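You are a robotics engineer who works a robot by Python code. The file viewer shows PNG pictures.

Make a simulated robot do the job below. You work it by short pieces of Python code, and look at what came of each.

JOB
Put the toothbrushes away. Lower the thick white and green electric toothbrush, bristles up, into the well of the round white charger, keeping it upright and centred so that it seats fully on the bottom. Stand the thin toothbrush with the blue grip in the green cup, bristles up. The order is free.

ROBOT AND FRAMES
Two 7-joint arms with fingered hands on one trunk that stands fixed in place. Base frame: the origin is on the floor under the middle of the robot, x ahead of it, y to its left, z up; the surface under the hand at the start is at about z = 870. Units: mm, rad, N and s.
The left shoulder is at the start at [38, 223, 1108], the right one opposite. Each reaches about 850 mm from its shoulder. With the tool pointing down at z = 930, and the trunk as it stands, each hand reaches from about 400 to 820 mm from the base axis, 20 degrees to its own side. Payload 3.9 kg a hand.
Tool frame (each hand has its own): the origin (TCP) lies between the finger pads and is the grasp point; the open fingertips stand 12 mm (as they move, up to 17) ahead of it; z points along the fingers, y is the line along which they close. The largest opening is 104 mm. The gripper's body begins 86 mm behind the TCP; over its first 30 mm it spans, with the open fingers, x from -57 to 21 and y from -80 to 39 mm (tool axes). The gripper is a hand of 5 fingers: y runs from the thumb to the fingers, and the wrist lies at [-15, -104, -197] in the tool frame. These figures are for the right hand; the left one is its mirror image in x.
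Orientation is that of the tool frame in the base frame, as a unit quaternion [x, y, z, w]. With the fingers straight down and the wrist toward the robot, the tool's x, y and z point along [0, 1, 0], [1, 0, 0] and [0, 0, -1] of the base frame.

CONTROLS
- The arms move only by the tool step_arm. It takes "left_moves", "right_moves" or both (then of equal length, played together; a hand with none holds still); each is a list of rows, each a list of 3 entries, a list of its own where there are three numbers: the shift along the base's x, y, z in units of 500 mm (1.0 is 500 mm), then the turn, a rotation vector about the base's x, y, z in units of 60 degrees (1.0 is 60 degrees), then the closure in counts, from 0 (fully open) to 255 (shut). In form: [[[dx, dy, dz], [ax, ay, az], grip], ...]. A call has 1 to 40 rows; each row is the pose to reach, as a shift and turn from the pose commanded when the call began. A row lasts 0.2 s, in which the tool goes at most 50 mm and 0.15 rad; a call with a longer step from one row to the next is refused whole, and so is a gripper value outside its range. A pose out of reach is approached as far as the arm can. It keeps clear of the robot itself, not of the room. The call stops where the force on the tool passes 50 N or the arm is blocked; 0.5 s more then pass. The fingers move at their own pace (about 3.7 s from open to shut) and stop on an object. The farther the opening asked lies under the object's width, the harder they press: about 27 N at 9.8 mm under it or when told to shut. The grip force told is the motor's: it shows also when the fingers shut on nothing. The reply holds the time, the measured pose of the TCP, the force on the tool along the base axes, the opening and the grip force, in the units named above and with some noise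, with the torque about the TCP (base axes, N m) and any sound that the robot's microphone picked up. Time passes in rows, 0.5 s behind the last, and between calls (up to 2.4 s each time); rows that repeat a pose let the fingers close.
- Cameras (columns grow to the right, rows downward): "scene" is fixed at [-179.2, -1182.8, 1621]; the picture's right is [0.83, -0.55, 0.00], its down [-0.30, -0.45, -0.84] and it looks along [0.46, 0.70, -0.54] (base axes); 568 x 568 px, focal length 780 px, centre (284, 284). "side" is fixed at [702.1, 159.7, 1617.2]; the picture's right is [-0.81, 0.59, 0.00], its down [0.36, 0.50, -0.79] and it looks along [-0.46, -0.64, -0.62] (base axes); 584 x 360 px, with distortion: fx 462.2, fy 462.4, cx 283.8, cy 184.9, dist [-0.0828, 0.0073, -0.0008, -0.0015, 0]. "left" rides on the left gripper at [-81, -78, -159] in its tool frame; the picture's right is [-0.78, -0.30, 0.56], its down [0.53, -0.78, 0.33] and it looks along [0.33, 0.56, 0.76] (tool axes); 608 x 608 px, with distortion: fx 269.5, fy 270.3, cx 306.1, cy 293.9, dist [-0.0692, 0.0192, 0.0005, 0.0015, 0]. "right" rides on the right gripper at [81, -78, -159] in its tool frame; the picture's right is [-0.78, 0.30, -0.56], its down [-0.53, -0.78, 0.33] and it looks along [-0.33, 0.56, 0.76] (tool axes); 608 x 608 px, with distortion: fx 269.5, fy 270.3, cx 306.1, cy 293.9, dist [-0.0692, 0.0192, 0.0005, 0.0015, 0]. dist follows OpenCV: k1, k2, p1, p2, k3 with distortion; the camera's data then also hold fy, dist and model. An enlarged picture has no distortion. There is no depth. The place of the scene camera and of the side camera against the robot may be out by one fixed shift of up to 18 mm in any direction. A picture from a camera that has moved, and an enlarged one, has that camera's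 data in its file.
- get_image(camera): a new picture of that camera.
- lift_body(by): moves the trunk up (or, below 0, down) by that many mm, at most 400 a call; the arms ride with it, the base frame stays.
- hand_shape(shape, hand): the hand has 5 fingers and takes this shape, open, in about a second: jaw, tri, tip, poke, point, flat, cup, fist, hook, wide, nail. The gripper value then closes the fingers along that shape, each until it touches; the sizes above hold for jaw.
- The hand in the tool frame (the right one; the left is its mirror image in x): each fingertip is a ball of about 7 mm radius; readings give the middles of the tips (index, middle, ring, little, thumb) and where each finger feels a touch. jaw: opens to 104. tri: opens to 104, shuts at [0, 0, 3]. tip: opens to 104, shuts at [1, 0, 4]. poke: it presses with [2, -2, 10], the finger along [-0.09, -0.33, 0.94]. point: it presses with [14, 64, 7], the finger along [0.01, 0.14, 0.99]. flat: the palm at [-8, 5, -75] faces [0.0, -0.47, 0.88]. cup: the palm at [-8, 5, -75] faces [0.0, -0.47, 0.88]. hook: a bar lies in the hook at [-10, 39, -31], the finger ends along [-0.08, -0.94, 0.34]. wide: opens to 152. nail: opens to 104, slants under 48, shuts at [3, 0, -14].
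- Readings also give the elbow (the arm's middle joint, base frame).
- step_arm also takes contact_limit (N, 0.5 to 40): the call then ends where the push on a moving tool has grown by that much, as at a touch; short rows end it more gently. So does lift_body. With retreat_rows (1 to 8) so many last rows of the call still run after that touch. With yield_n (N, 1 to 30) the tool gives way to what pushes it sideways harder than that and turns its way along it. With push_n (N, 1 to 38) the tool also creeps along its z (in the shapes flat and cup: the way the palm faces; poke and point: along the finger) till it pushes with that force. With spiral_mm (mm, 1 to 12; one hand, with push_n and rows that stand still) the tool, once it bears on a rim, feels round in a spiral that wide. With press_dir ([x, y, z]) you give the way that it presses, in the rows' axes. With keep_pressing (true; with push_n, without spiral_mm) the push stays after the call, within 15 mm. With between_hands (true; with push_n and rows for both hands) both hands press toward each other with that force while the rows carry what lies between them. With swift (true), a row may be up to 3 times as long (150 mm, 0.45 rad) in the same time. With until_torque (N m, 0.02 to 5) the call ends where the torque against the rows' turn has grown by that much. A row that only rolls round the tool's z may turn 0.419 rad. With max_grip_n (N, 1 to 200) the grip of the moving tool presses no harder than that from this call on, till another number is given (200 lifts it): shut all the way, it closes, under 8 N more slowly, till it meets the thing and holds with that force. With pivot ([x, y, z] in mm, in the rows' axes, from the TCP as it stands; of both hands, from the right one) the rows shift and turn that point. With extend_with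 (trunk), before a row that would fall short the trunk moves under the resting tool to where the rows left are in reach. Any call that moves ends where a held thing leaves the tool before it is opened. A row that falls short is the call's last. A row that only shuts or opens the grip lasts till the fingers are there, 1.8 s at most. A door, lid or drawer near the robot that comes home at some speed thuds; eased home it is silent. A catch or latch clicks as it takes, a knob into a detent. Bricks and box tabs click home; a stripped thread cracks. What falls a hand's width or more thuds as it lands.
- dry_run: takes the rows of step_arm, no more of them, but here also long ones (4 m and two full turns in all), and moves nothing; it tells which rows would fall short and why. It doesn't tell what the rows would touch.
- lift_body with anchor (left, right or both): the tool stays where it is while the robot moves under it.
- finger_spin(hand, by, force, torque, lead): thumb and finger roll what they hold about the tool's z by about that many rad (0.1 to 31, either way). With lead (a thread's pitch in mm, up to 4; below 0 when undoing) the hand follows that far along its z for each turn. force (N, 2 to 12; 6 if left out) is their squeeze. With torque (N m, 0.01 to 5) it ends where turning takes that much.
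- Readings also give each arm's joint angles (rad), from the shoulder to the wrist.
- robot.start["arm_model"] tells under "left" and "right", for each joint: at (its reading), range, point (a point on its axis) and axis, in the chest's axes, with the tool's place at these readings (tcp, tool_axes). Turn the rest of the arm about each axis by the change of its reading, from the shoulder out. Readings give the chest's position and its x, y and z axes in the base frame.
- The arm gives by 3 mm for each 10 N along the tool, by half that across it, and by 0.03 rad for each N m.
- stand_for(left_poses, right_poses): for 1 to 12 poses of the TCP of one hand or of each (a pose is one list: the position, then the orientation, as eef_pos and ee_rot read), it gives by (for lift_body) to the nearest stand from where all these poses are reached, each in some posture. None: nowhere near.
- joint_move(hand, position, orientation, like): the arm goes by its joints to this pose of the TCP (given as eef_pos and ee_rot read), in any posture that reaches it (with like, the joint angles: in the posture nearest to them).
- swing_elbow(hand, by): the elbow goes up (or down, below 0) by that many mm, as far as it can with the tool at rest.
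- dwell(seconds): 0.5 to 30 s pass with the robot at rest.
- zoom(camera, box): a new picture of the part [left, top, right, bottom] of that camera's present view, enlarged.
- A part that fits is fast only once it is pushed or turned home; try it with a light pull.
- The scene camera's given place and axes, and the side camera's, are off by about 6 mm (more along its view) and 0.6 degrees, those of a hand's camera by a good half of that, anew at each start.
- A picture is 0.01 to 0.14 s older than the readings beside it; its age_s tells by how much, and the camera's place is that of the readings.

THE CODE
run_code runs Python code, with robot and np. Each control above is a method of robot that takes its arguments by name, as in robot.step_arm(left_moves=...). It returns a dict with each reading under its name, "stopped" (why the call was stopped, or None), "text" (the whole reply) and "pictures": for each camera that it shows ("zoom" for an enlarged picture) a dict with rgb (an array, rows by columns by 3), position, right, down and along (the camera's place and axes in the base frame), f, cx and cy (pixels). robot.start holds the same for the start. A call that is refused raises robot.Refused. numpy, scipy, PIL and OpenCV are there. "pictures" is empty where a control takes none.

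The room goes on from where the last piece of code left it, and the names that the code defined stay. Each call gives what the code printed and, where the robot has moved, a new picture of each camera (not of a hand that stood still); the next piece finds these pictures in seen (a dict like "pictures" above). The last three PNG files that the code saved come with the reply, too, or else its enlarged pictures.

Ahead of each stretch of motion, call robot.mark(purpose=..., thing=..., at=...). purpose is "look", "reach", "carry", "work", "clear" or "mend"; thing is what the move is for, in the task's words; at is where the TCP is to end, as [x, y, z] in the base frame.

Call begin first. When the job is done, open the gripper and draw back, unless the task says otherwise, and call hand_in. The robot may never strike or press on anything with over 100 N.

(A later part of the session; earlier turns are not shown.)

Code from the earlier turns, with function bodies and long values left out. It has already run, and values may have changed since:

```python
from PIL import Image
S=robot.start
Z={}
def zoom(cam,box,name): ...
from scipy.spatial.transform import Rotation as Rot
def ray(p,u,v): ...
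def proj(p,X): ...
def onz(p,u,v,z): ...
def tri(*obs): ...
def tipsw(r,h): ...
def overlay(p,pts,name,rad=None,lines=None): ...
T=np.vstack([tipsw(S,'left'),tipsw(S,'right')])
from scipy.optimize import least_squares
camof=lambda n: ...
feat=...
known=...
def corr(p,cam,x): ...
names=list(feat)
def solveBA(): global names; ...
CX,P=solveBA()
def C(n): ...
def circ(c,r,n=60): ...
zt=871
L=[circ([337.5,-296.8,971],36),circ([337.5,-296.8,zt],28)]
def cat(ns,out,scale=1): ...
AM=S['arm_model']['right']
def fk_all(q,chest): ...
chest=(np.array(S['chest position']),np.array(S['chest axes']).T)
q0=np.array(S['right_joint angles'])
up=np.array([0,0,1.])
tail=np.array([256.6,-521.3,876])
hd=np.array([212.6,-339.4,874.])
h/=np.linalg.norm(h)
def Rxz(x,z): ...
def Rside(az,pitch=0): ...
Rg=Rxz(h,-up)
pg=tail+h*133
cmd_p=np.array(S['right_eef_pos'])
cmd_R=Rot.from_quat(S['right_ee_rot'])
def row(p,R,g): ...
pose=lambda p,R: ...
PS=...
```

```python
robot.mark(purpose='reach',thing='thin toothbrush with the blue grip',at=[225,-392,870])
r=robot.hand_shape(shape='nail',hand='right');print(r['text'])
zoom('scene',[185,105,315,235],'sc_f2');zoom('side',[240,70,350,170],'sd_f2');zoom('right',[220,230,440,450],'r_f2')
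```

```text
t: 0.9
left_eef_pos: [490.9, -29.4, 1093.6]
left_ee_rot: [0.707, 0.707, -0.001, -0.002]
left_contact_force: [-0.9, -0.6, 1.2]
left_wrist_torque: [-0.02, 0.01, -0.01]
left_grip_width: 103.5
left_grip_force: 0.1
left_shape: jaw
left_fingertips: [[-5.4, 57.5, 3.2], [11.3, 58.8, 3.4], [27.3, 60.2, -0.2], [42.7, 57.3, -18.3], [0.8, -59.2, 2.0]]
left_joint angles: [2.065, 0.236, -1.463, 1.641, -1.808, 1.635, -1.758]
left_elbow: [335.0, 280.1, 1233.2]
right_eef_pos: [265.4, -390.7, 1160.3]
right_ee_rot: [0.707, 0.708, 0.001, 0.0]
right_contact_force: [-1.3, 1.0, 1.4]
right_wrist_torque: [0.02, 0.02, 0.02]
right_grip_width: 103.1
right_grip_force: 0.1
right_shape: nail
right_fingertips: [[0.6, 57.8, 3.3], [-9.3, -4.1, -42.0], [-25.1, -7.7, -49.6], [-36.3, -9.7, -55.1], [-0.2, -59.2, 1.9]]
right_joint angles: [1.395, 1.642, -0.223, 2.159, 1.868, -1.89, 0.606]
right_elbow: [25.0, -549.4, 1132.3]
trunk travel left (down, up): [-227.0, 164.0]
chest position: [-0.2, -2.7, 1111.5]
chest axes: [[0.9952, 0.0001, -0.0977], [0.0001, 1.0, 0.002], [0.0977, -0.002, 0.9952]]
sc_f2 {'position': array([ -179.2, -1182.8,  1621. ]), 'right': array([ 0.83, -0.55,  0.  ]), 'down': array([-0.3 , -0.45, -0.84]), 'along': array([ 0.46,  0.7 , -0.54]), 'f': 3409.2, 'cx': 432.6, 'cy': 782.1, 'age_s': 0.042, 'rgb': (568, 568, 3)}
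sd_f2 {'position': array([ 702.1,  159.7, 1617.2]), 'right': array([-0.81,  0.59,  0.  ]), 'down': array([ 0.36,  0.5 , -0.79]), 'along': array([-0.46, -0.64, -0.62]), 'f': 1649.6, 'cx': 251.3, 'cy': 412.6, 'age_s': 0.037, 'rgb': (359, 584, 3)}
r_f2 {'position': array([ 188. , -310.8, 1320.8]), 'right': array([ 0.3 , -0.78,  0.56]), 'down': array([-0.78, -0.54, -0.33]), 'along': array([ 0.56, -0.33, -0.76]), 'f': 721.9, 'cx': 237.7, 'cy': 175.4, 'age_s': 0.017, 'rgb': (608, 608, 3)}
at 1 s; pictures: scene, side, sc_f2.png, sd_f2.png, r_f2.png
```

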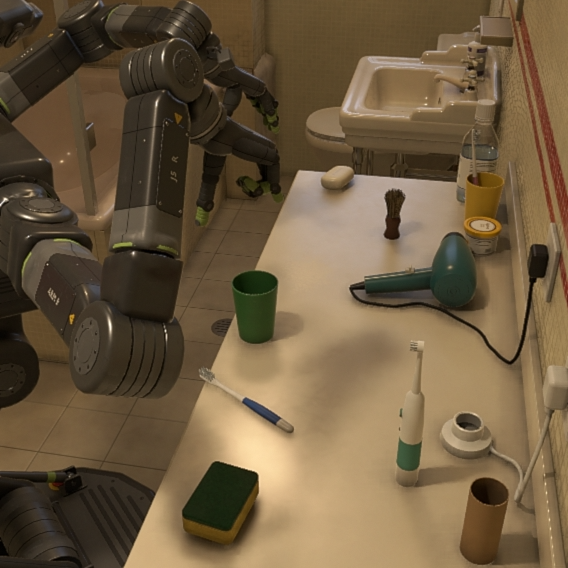

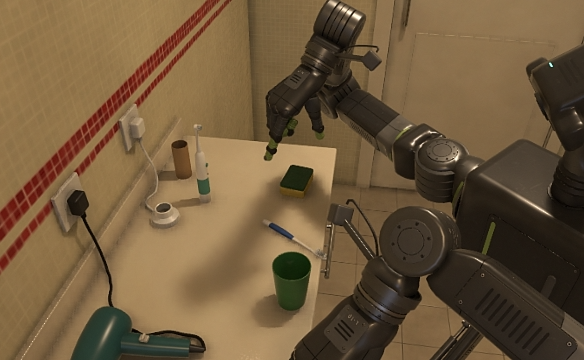

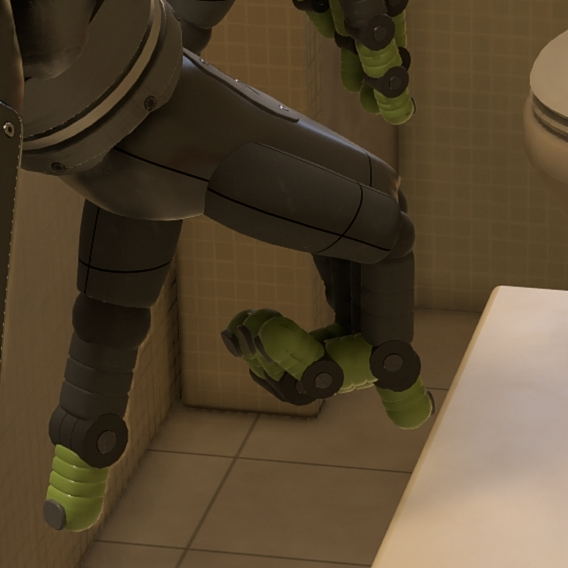

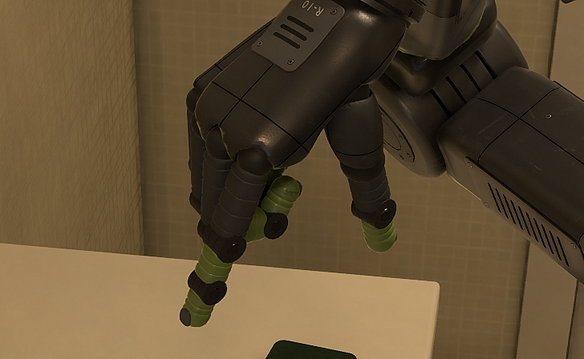

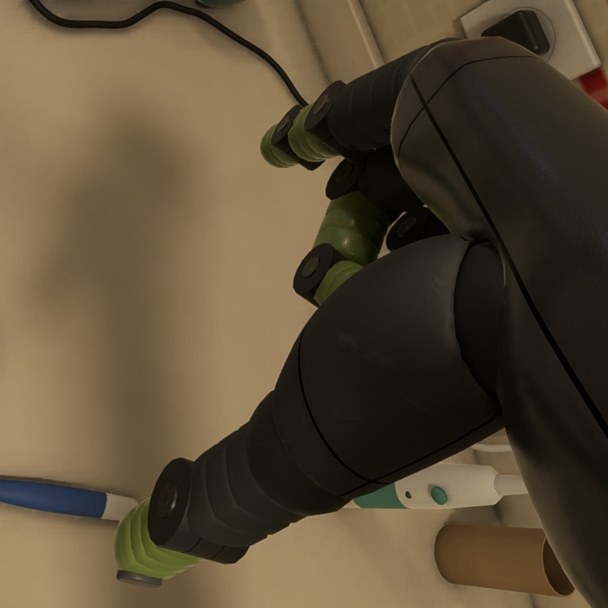

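```python
def show(r,keys=None):
    for l in r['text'].split('\n'):
        if not l.startswith('left_'): print(l)
    print('stopped:',r['stopped'])
r=robot.lift_body(by=130,anchor='right');show(r);print(r['left_eef_pos'])
```

```text
t: 3.5
right_eef_pos: [265.0, -389.4, 1160.8]
right_ee_rot: [0.706, 0.708, 0.0, -0.001]
right_contact_force: [0.4, 0.3, 0.3]
right_wrist_torque: [-0.01, -0.03, -0.05]
right_grip_width: 103.9
right_grip_force: 0.0
right_shape: nail
right_fingertips: [[0.1, 57.6, 2.5], [-8.7, -4.4, -46.9], [-26.1, -7.2, -55.1], [-36.4, -8.3, -60.7], [0.5, -59.9, 2.3]]
right_joint angles: [1.377, 1.991, -0.916, 2.419, 1.676, -1.246, 0.518]
right_elbow: [-106.7, -527.6, 1281.5]
trunk travel left (down, up): [-357.0, 34.0]
chest position: [-28.0, -3.6, 1243.3]
chest axes: [[1.0, 0.0, -0.005], [0.0, 1.0, 0.0019], [0.005, -0.0019, 1.0]]
stopped: None
[491.9, -29.9, 1223.6]
at 4 s; pictures: scene, left, side
```

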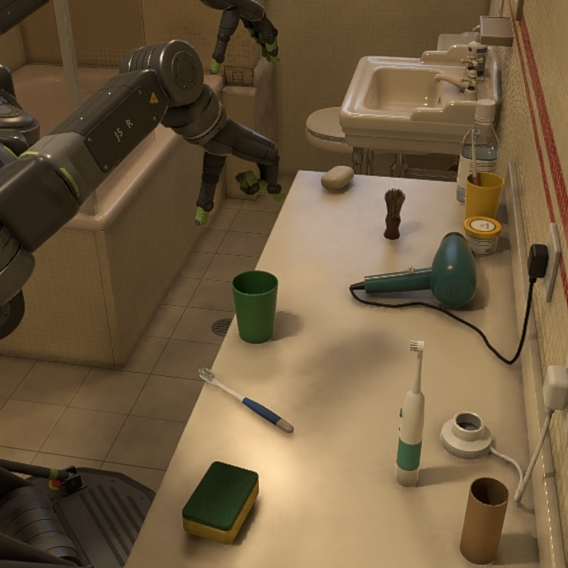

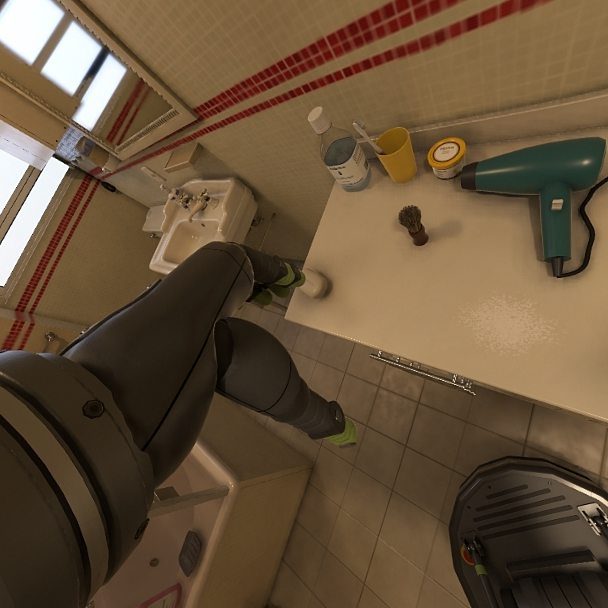

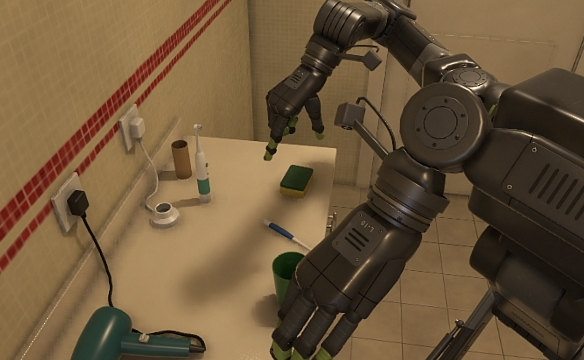

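```python
from scipy.interpolate import CubicSpline, PchipInterpolator
from scipy.spatial.transform import RotationSpline, Slerp
def sync(r):
    global cmd_p,cmd_R,chest,qn
    cmd_p=np.array(r['right_eef_pos'],float);cmd_R=Rot.from_quat(r['right_ee_rot'])
    chest=(np.array(r['chest position']),np.array(r['chest axes']).T);qn=np.array(r['right_joint angles'])
def ease(n,a=0.25):
    t=np.arange(1,n+1)/n;v=1/(1-a)
    return np.where(t<a,v*t*t/(2*a),np.where(t>1-a,1-v*(1-t)**2/(2*a),v*(t-a/2)))
def bez(ctrl,s):
    c=[np.array(x,float) for x in ctrl]
    while len(c)>1:c=[(1-s)*a+s*b for a,b in zip(c[:-1],c[1:])]
    return c[0]
def slerp(Ra,Rb,s):return Rot.from_rotvec((Rb*Ra.inv()).as_rotvec()*float(np.clip(s,0,1)))*Ra
def wrist(p,R):return p+R.apply([-15,-104,-197])
def check(path,verbose=True):
    sh=chest[0]+chest[1]@np.array(AM['point'][1]);pp,RR=cmd_p,cmd_R
    for p,R,g in path:
        w=wrist(p,R)
        if verbose:print(p,'step %.1f %.3f'%(np.linalg.norm(p-pp),(R*RR.inv()).magnitude()),'wrist',w,'d %.0f'%np.linalg.norm(w-sh),g)
        pp,RR=p,R
    t=robot.dry_run(right_moves=[row(*x) for x in path])['text'];print(t);return 'fall short' not in t or 'no row' in t
def go(path,**kw):
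    global cmd_p,cmd_R,r,chest,qn
    r=robot.step_arm(right_moves=[row(*x) for x in path],**kw)
    sync(r)
    if r['stopped'] is None and not any(k in kw for k in('push_n','yield_n')) and np.linalg.norm(cmd_p-path[-1][0])<3:
        cmd_p,cmd_R=np.array(path[-1][0],float),path[-1][1]
    show(r);return r
sync(r)
pin=tail+h*134
tgt=pin-h*3;tgt[2]=900
path=[(bez([cmd_p,[262,-435,1080],[235,-420,990],tgt],s),slerp(cmd_R,Rg,s),200) for s in ease(13)]
ok=check(path)
if ok: go(path)
```

```text
[ 264.84 -391.51 1156.97] step 4.4 0.004 wrist [ 161.22 -407.47 1354.09] d 261 200
[ 264.16 -397.32 1145.39] step 13.0 0.011 wrist [ 160.7  -414.41 1342.51] d 261 200
[ 262.39 -405.3  1125.85] step 21.2 0.019 wrist [ 159.24 -424.28 1322.95] d 261 200
[ 259.14 -412.65 1100.25] step 26.8 0.024 wrist [ 156.44 -434.06 1297.34] d 260 200
[ 254.99 -417.03 1073.97] step 27.0 0.024 wrist [ 152.81 -440.87 1271.04] d 260 200
[ 250.24 -418.66 1047.3 ] step 27.1 0.024 wrist [ 148.63 -444.93 1244.37] d 260 200
[ 245.16 -417.87 1020.32] step 27.5 0.024 wrist [ 144.18 -446.55 1217.37] d 260 200
[ 240.02 -414.98  993.08] step 27.9 0.024 wrist [ 139.72 -446.06 1190.12] d 262 200
[ 235.09 -410.31  965.64] step 28.3 0.024 wrist [ 135.53 -443.77 1162.66] d 265 200
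[ 230.68 -404.25  938.32] step 28.3 0.024 wrist [ 131.92 -440.05 1135.33] d 270 200
[ 227.74 -398.76  917.04] step 22.2 0.019 wrist [ 129.64 -436.35 1114.05] d 275 200
[ 226.25 -395.2   904.26] step 13.3 0.011 wrist [ 128.55 -433.87 1101.26] d 279 200
[ 225.8  -393.97  900.  ] step 4.5 0.004 wrist [ 128.24 -433.   1097.  ] d 280 200
every row is in reach
right fingertips at the last pose, as now bent (base frame): [[282.0, -380.0, 900.0], [224.0, -403.0, 949.0], [225.0, -420.0, 957.0], [226.0, -431.0, 963.0], [168.0, -408.0, 900.0]]
t: 7.2
right_eef_pos: [225.6, -394.2, 901.1]
right_ee_rot: [0.619, 0.785, 0.001, 0.004]
right_contact_force: [-0.4, 1.5, -0.2]
right_wrist_torque: [0.02, 0.0, 0.02]
right_grip_width: 23.5
right_grip_force: 0.1
right_shape: nail
right_fingertips: [[1.9, 19.6, -14.5], [-8.7, -4.4, -46.9], [-26.1, -7.2, -55.1], [-37.1, -7.8, -61.6], [2.6, -19.3, -14.8]]
right_joint angles: [1.393, 2.019, -2.08, 2.363, 0.787, -0.435, 0.461]
right_elbow: [-115.5, -527.4, 1256.6]
right joints allow a turn about the tool's z of: [0.524, -0.175]
trunk travel left (down, up): [-357.0, 34.0]
chest position: [-28.9, -2.6, 1243.2]
chest axes: [[1.0, 0.0, -0.0052], [0.0, 1.0, 0.002], [0.0052, -0.002, 1.0]]
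stopped: None
at 7 s; pictures: scene, right, side
```

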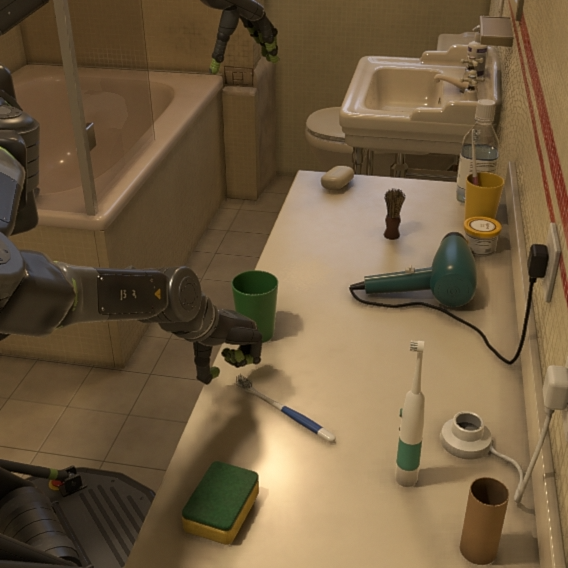

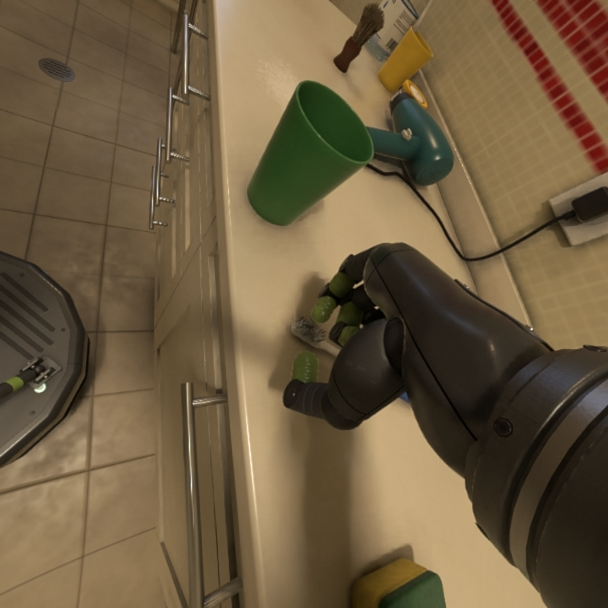

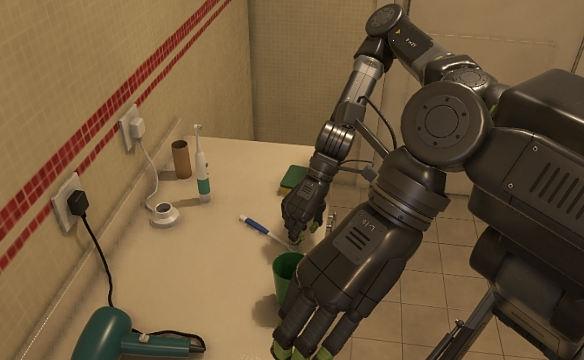

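```python
def zoom(cam,box,name):
    rr=robot.zoom(camera=cam,box=[int(b) for b in box])
    p=rr['pictures']['zoom']; Z[name]=p
    Image.fromarray(np.asarray(p['rgb']).astype(np.uint8)).save(name+'.png')
    return p
zoom('scene',[232,355,340,463],'sc_t3')
zoom('side',[232,200,322,256],'sd_t3')
zoom('right',[275,280,425,430],'r_t3')
```

```text
at 7 s; pictures: sc_t3.png, sd_t3.png, r_t3.png
```

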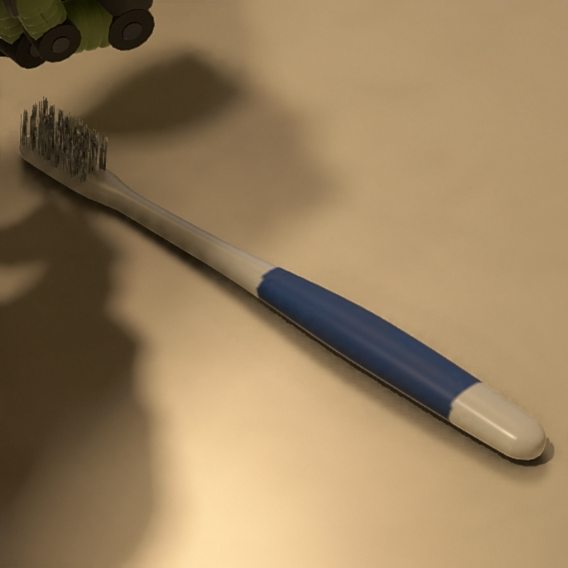

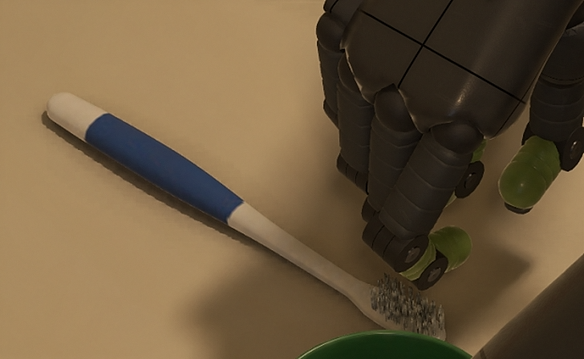

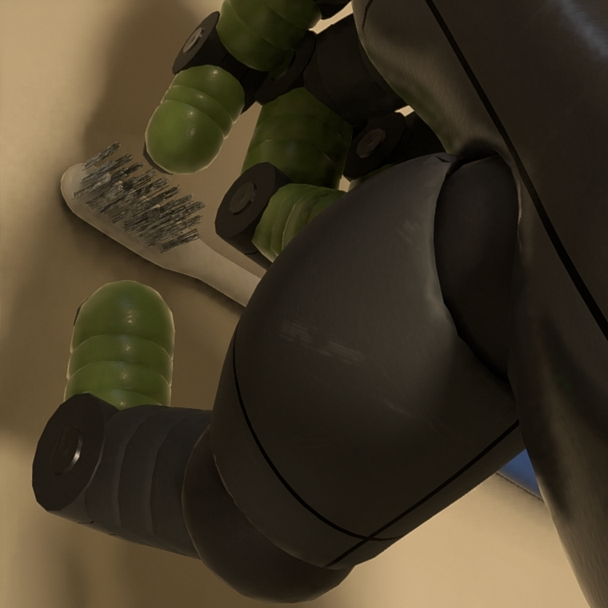

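```python
bn=tri((C('sc_t3'),267,282),(C('sd_t3'),236,213));bt=tri((C('sc_t3'),463,398),(C('sd_t3'),96,127));tl=tri((C('sc_t3'),543,446),(C('sd_t3'),49,101))
ht=tri((C('sc_t3'),26,145),(C('r_t3'),66,172));nk=tri((C('sc_t3'),133,208),(C('sd_t3'),342,282))
for a in(bn,bt,tl,ht,nk):print(a)
for n,pts in [('sc_t3',[(133,208),(200,244),(267,283),(463,400),(543,446)]),('sd_t3',[(342,282),(290,248),(236,213),(96,128),(49,101)]),('r_t3',[(66,175),(245,287)])]:
    print(n,[onz(C(n),u,v,875) for u,v in pts])
T3=tipsw(r,'right');print(T3)
overlay(C('sd_t3'),T3,'a',7);overlay(C('r_t3'),T3,'b',7)
zoom('scene',[180,310,280,410],'sc_f3');overlay(C('sc_f3'),T3,'c1',7)
cat(['a','b','c1'],'o1')
```

```text
(array([ 270.6 , -476.04,  878.11]), array([0.48, 0.48]))
(array([ 287.4 , -542.85,  879.39]), array([0.55, 0.55]))
(array([ 294.  , -567.1 ,  878.22]), array([0.38, 0.38]))
(array([ 248.34, -385.22,  873.24]), array([0.08, 0.08]))
(array([ 258.43, -427.81,  875.53]), array([0.74, 0.74]))
sc_t3 [array([ 258.16, -426.83,  875.  ]), array([ 265.45, -449.75,  875.  ]), array([ 271.91, -473.17,  875.  ]), array([ 289.3 , -539.42,  875.  ]), array([ 296.44, -564.63,  875.  ])]
sd_t3 [array([ 258.76, -428.61,  875.  ]), array([ 263.77, -453.08,  875.  ]), array([ 269.21, -479.02,  875.  ]), array([ 285.71, -546.96,  875.  ]), array([ 291.95, -570.07,  875.  ])]
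r_t3 [array([ 246.59, -385.09,  875.  ]), array([ 258.4 , -434.03,  875.  ])]
[[ 244.11 -387.73  915.72]
 [ 223.   -403.53  948.01]
 [ 224.27 -421.07  956.28]
 [ 226.2  -431.89  962.83]
 [ 206.12 -396.12  915.76]]
at 7 s; pictures: sc_f3.png, c1.png, o1.png
```

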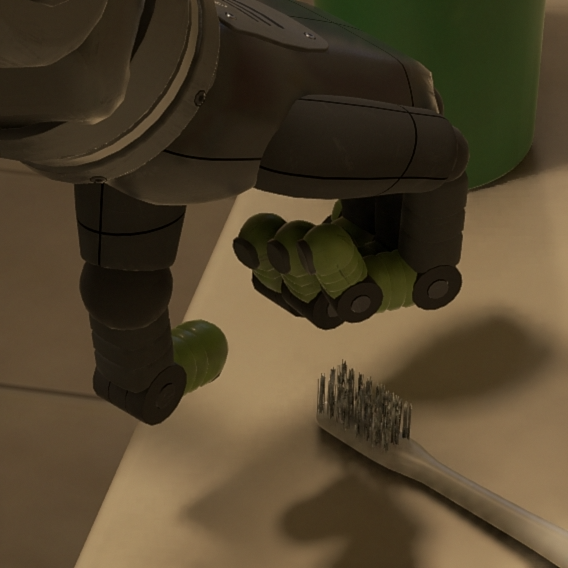

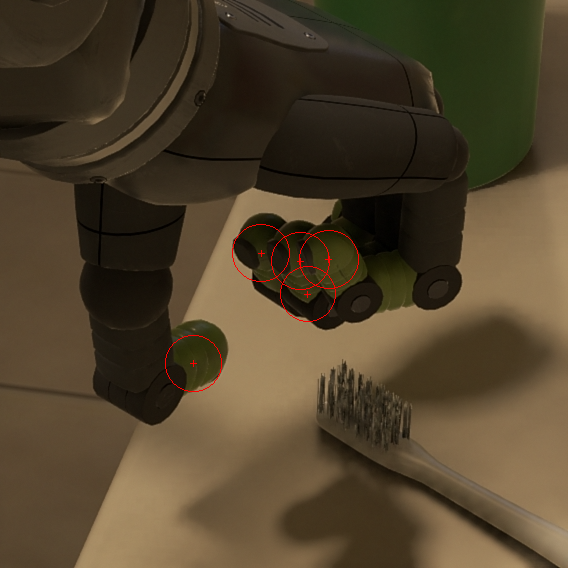

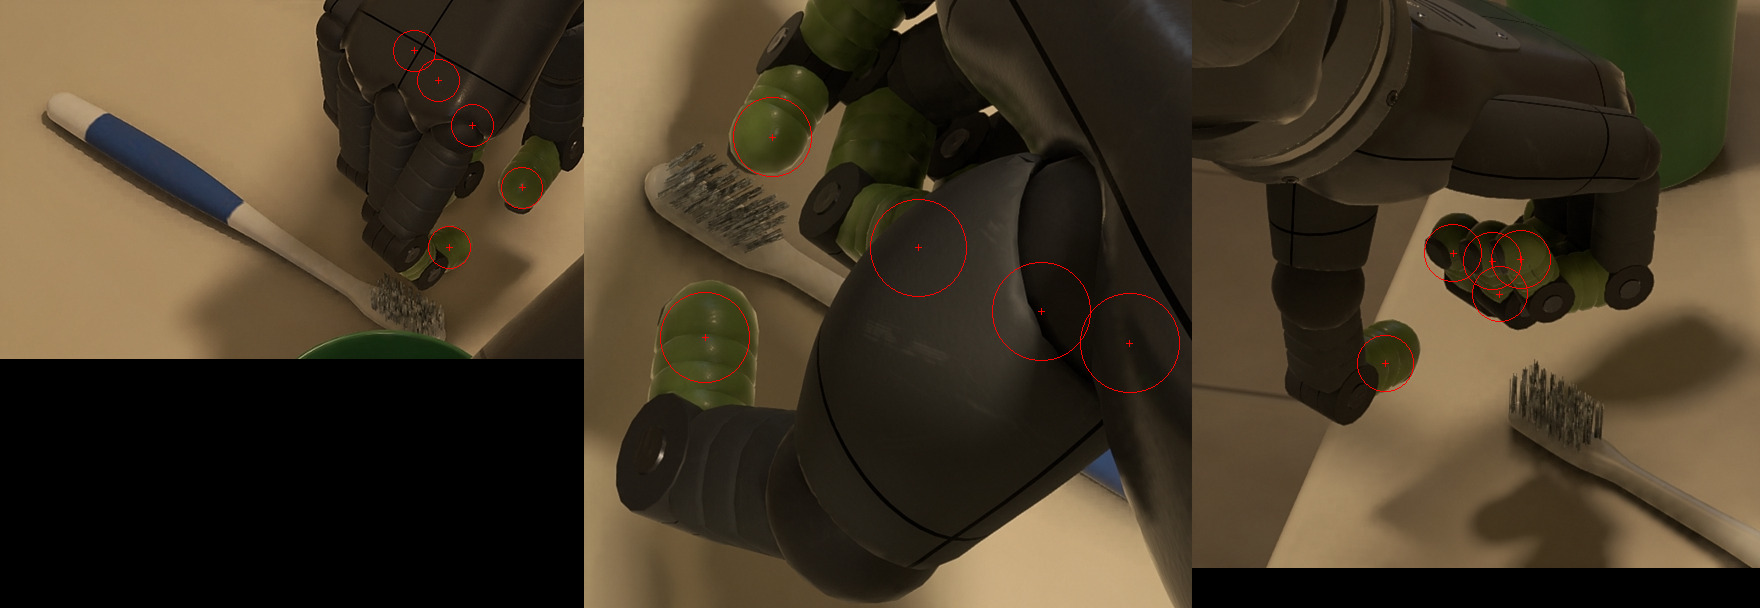

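```python
tail=np.array([294,-567.1,877]);h=np.array([-35.6,139.3,0]);h/=np.linalg.norm(h)
Rg=Rxz(h,-up)
pin=tail+h*133;tgt=pin-h*2.3;tgt[2]=868.5
robot.mark(purpose='reach',thing='thin toothbrush with the blue grip',at=[float(tgt[0]),float(tgt[1]),864.0])
path=[(bez([cmd_p,[250,-426,902],[tgt[0],tgt[1],902],[tgt[0],tgt[1],890],tgt],s),slerp(cmd_R,Rg,s),200) for s in ease(7)]
if check(path): go(path)
zoom('scene',[222,340,342,460],'sc_t4')
zoom('side',[232,200,322,256],'sd_t4')
zoom('right',[255,280,395,420],'r_t4')
```

```text
[ 230.85 -400.63  900.39] step 8.4 0.001 wrist [ 133.32 -439.73 1097.39] d 288 200
[ 243.14 -416.73  900.8 ] step 20.3 0.002 wrist [ 145.69 -456.03 1097.8 ] d 306 200
[ 253.17 -429.69  898.96] step 16.5 0.002 wrist [ 155.81 -469.23 1095.96] d 321 200
[ 258.84 -436.94  893.64] step 10.6 0.002 wrist [ 161.58 -476.71 1090.64] d 332 200
[ 261.2  -439.92  884.24] step 10.1 0.002 wrist [ 164.04 -479.94 1081.24] d 340 200
[ 261.63 -440.46  873.01] step 11.3 0.002 wrist [ 164.55 -480.68 1070.01] d 346 200
[ 261.64 -440.47  868.5 ] step 4.5 0.001 wrist [ 164.59 -480.75 1065.5 ] d 349 200
every row is in reach
right fingertips at the last pose, as now bent (base frame): [[280.0, -434.0, 885.0], [260.0, -450.0, 918.0], [261.0, -466.0, 926.0], [263.0, -478.0, 933.0], [243.0, -443.0, 886.0]]
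t: 9.0
right_eef_pos: [262.8, -441.2, 870.4]
right_ee_rot: [0.613, 0.79, -0.001, 0.0]
right_contact_force: [0.0, 0.2, -0.2]
right_wrist_torque: [0.02, 0.0, -0.01]
right_grip_width: 23.5
right_grip_force: 0.0
right_shape: nail
right_fingertips: [[1.9, 19.6, -14.5], [-8.7, -4.4, -46.9], [-26.1, -7.2, -55.1], [-37.1, -7.8, -61.6], [2.6, -19.3, -14.8]]
right_joint angles: [1.293, 1.864, -2.014, 2.117, 1.005, -0.291, 0.286]
right_elbow: [-64.5, -542.4, 1260.9]
right joints allow a turn about the tool's z of: [2.269, 0.0]
trunk travel left (down, up): [-357.0, 34.0]
chest position: [-28.4, -2.9, 1243.3]
chest axes: [[1.0, 0.0, -0.0055], [0.0, 1.0, 0.0022], [0.0055, -0.0022, 1.0]]
stopped: None
at 9 s; pictures: scene, right, side, sc_t4.png, sd_t4.png, r_t4.png
```

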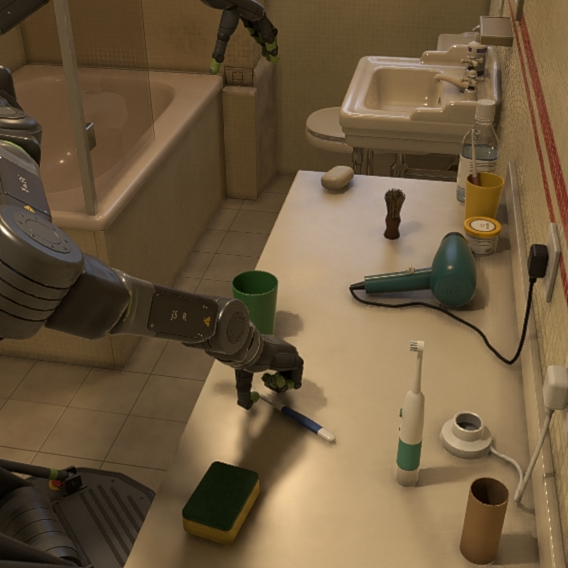

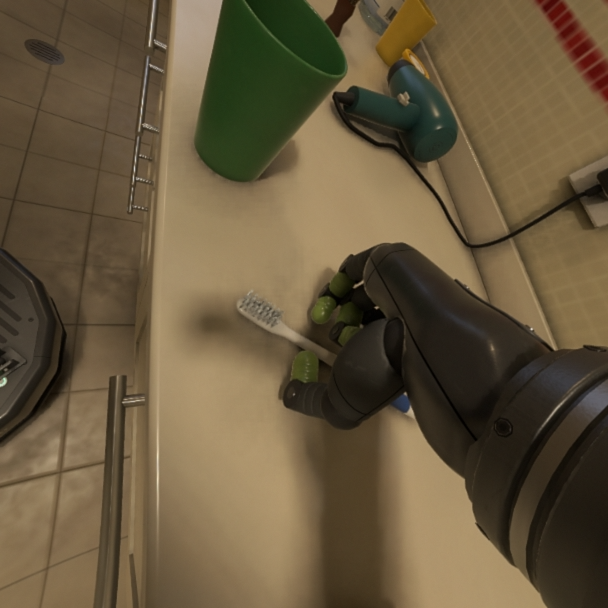

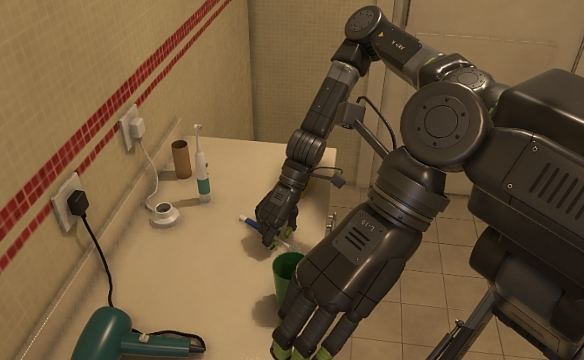

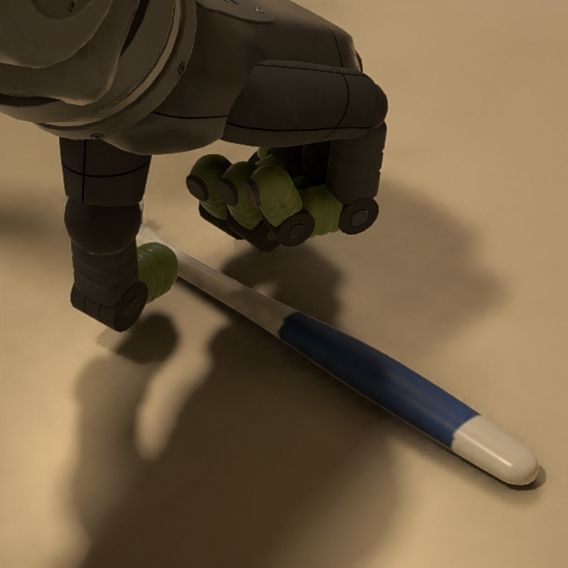

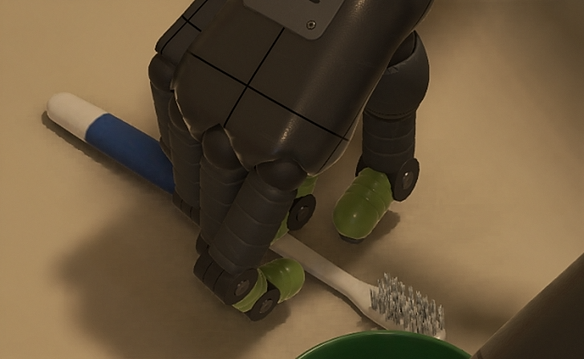

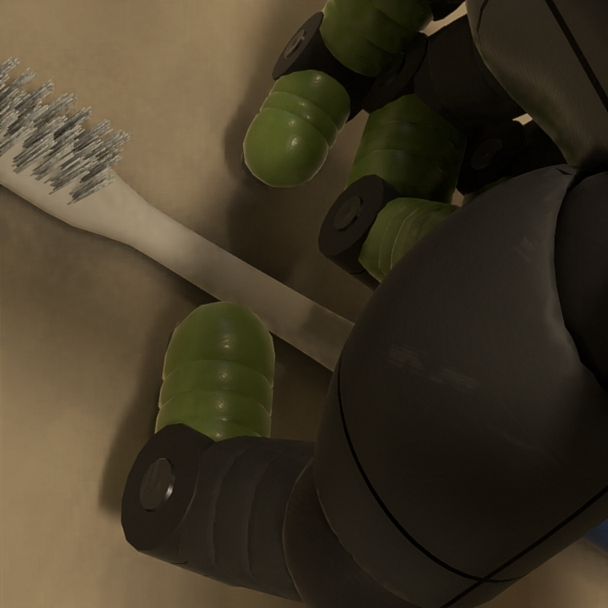

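```python
print([onz(C('r_t4'),u,v,875) for u,v in[(165,240),(255,296),(340,342)]], tipsw(r,'right')[[0,4]].mean(0))
still=lambda g,n:[(cmd_p,cmd_R,g)]*n
go(still(200,5),push_n=3)
```

```text
[array([ 257.98, -428.44,  875.  ]), array([ 262.52, -446.59,  875.  ]), array([ 268.08, -464.29,  875.  ])] [ 262.4  -438.96  885.05]
t: 10.4
right_eef_pos: [262.9, -441.1, 864.2]
right_ee_rot: [0.613, 0.79, 0.0, 0.001]
right_contact_force: [0.2, -0.1, 0.0]
right_mean force: [0.11, -0.07, 0.02]
right_wrist_torque: [0.03, 0.02, 0.01]
right_grip_width: 23.5
right_grip_force: 0.0
right_shape: nail
right_fingertips: [[1.9, 19.6, -14.5], [-8.7, -4.4, -46.9], [-26.1, -7.2, -55.1], [-37.1, -7.8, -61.6], [2.6, -19.3, -14.8]]
right_joint angles: [1.309, 1.854, -2.046, 2.105, 0.967, -0.279, 0.319]
right_elbow: [-62.3, -542.6, 1252.2]
right joints allow a turn about the tool's z of: [2.269, 0.0]
trunk travel left (down, up): [-357.0, 34.0]
chest position: [-28.5, -2.8, 1243.3]
chest axes: [[1.0, 0.0, -0.0054], [0.0, 1.0, 0.0022], [0.0054, -0.0022, 1.0]]
stopped: None
at 10 s; pictures: scene, right, side
```

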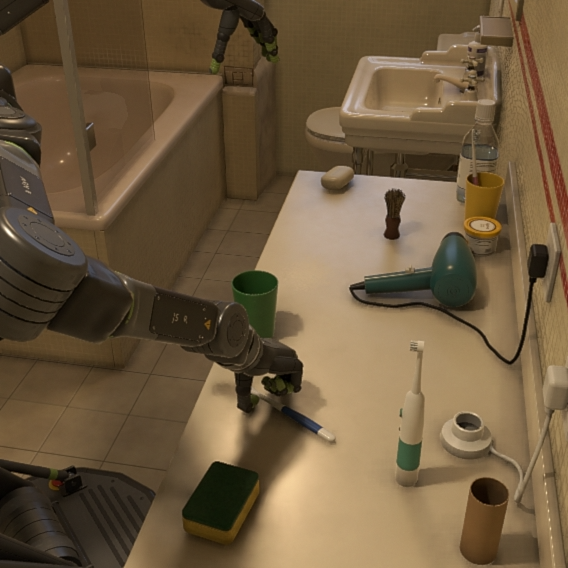

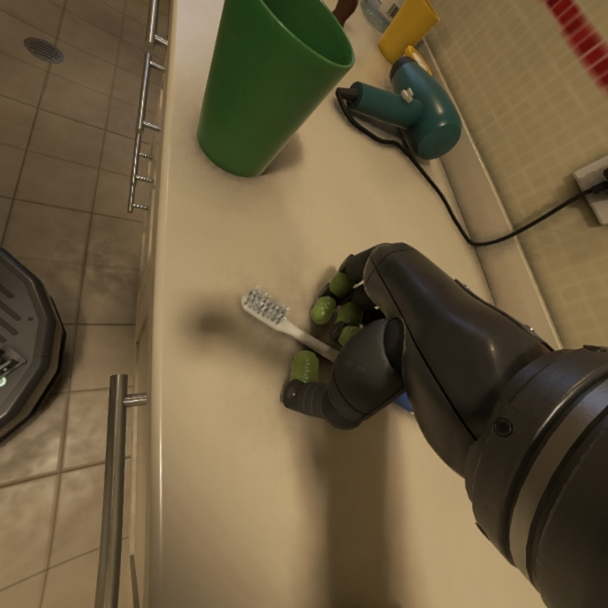

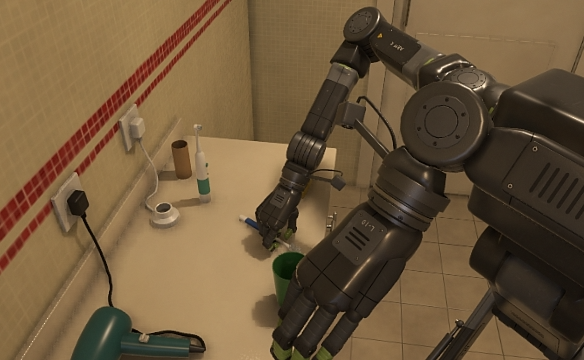

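```python
yb=cmd_R.apply([0,1,0])
go([(cmd_p-yb*1.3,cmd_R,200)]*5,push_n=3)
```

```text
t: 11.7
right_eef_pos: [260.9, -441.3, 863.0]
right_ee_rot: [0.613, 0.79, -0.001, 0.002]
right_contact_force: [1.2, 0.0, 3.7]
right_mean force: [0.04, -0.35, 2.1]
right_wrist_torque: [0.0, 0.01, 0.0]
right_grip_width: 23.1
right_grip_force: 0.0
right_shape: nail
right_fingertips: [[3.7, 18.4, -13.5], [-8.7, -4.4, -46.9], [-26.1, -7.2, -55.1], [-37.1, -7.8, -61.6], [2.4, -20.3, -14.8]]
right_touch: [[5.6, 13.9, -6.4], -, -, -, -]
right_joint angles: [1.311, 1.854, -2.056, 2.103, 0.955, -0.271, 0.326]
right_elbow: [-62.3, -542.6, 1252.2]
right joints allow a turn about the tool's z of: [2.269, 0.0]
trunk travel left (down, up): [-357.0, 34.0]
chest position: [-28.7, -2.5, 1243.4]
chest axes: [[1.0, 0.0, -0.0053], [0.0, 1.0, 0.0019], [0.0053, -0.0019, 1.0]]
stopped: None
at 12 s; pictures: scene, side
```

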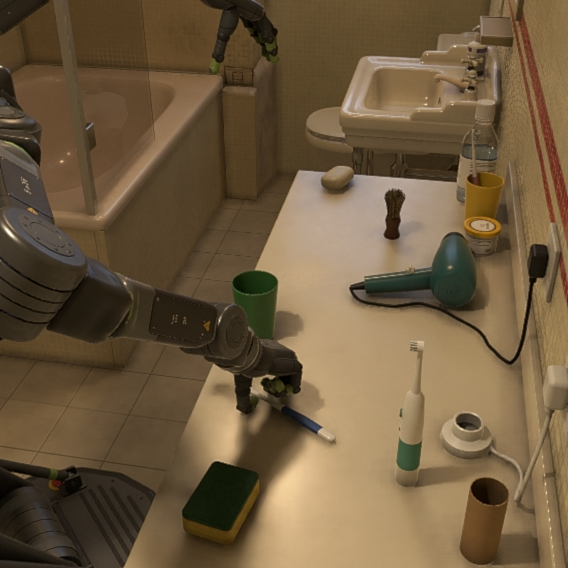

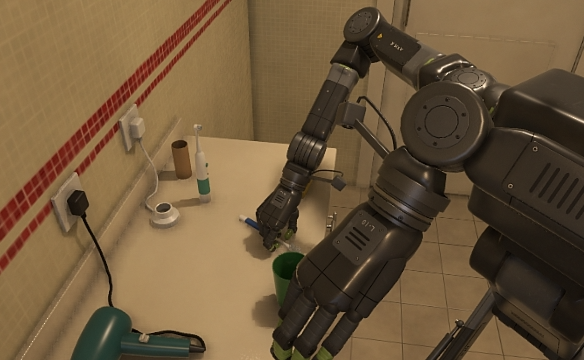

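```python
go(still(255,3),push_n=3,max_grip_n=6)
zoom('scene',[222,340,342,460],'sc_t4')
zoom('side',[232,200,322,256],'sd_t4')
zoom('right',[255,280,395,420],'r_t4')
```

```text
t: 14.0
right_eef_pos: [261.0, -441.5, 863.5]
right_ee_rot: [0.613, 0.79, -0.001, 0.002]
right_contact_force: [0.9, 0.9, 2.1]
right_mean force: [1.0, -0.39, 3.02]
right_wrist_torque: [-0.01, -0.03, 0.02]
right_grip_width: 3.7
right_grip_force: 5.7
right_shape: nail
right_fingertips: [[3.8, 8.5, -14.0], [-8.7, -4.0, -54.8], [-24.2, -6.6, -62.3], [-36.2, -6.5, -67.5], [2.9, -10.9, -16.0]]
right_touch: [[2.9, 5.2, -9.6], -, -, -, [2.3, -5.7, -12.1]]
right_joint angles: [1.306, 1.854, -2.051, 2.103, 0.962, -0.271, 0.321]
right_elbow: [-63.0, -542.1, 1255.8]
right joints allow a turn about the tool's z of: [2.269, 0.0]
trunk travel left (down, up): [-357.0, 34.0]
chest position: [-28.5, -2.5, 1243.3]
chest axes: [[1.0, 0.0, -0.0054], [0.0, 1.0, 0.0019], [0.0054, -0.0019, 1.0]]
stopped: None
at 14 s; pictures: scene, right, side, sc_t4.png, sd_t4.png, r_t4.png
```

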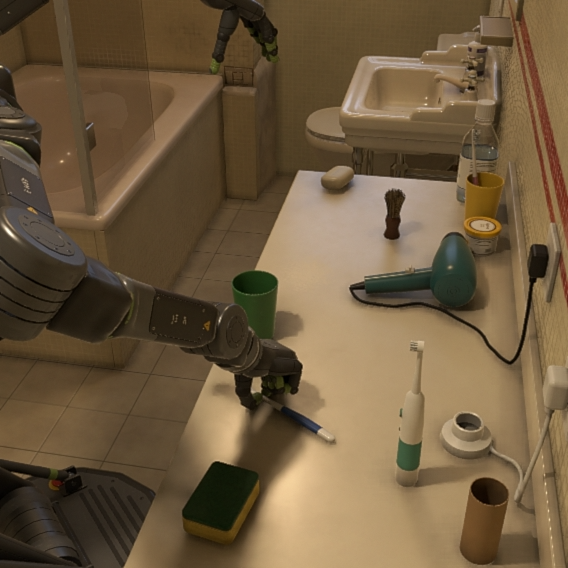

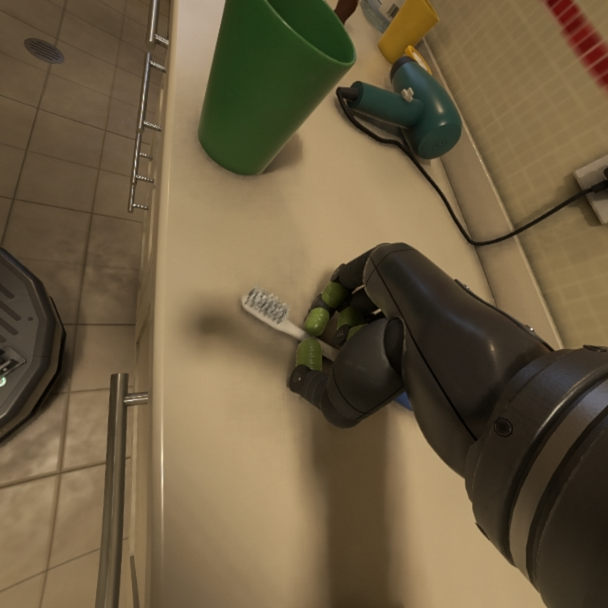

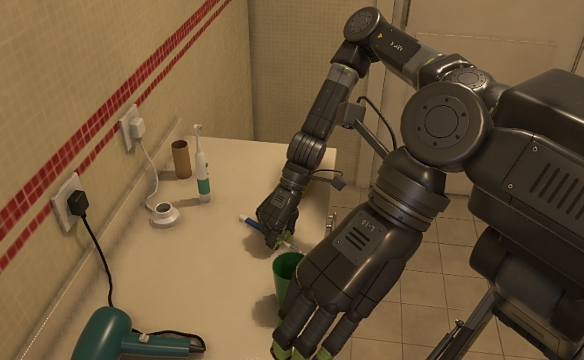

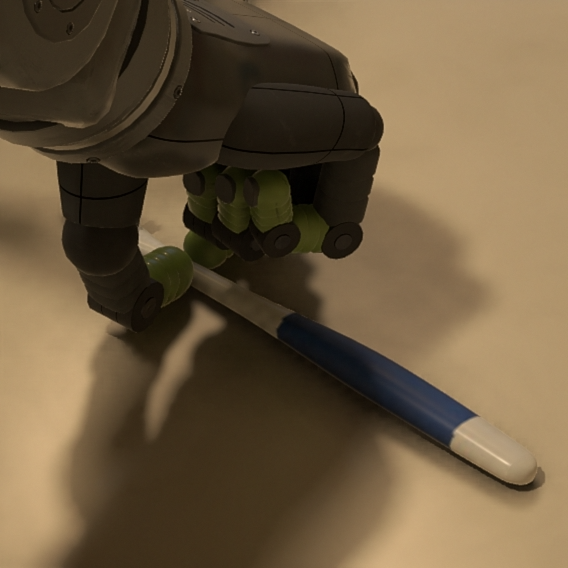

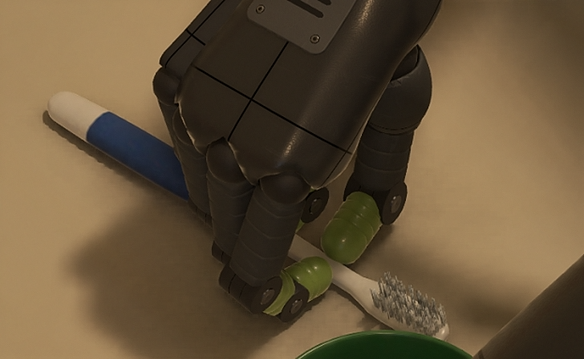

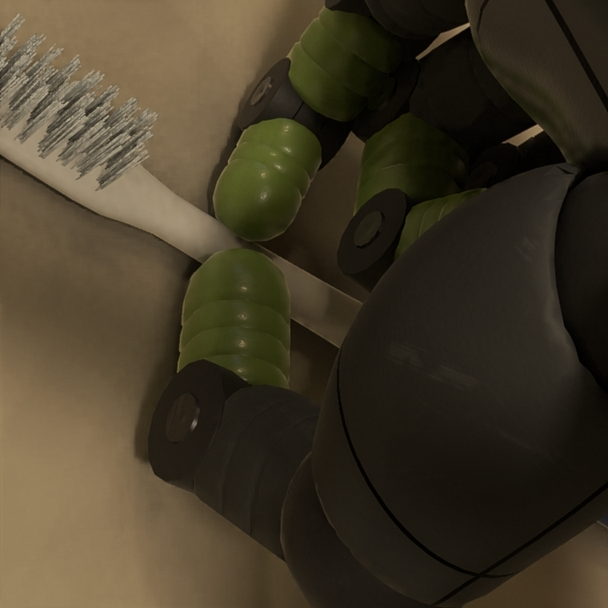

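```python
robot.mark(purpose='carry',thing='thin toothbrush with the blue grip',at=[337,-297,1005])
go([(cmd_p+up*z,cmd_R,255) for z in(4,11,19,27,35,42)])
zoom('scene',[222,320,362,460],'sc_t5')
zoom('side',[222,180,322,256],'sd_t5')
zoom('right',[225,260,425,460],'r_t5')
```

```text
t: 15.7
right_eef_pos: [260.8, -441.7, 904.3]
right_ee_rot: [0.613, 0.79, -0.001, 0.001]
right_contact_force: [-0.3, 0.2, -0.3]
right_wrist_torque: [-0.05, 0.01, -0.02]
right_grip_width: 2.1
right_grip_force: 5.9
right_shape: nail
right_fingertips: [[3.5, 7.2, -13.1], [-8.6, -3.8, -57.5], [-24.5, -5.5, -65.1], [-36.9, -4.9, -69.9], [2.5, -10.4, -14.9]]
right_touch: [[1.0, 1.9, -8.5], -, -, -, [1.3, -5.6, -11.3]]
right_joint angles: [1.203, 1.932, -1.841, 2.18, 1.182, -0.349, 0.152]
right_elbow: [-81.4, -535.6, 1272.2]
right joints allow a turn about the tool's z of: [0.0, 0.0]
trunk travel left (down, up): [-357.0, 34.0]
chest position: [-28.7, -2.7, 1243.3]
chest axes: [[1.0, 0.0, -0.0052], [0.0, 1.0, 0.0021], [0.0052, -0.0021, 1.0]]
stopped: None
at 16 s; pictures: scene, right, side, sc_t5.png, sd_t5.png, r_t5.png
```

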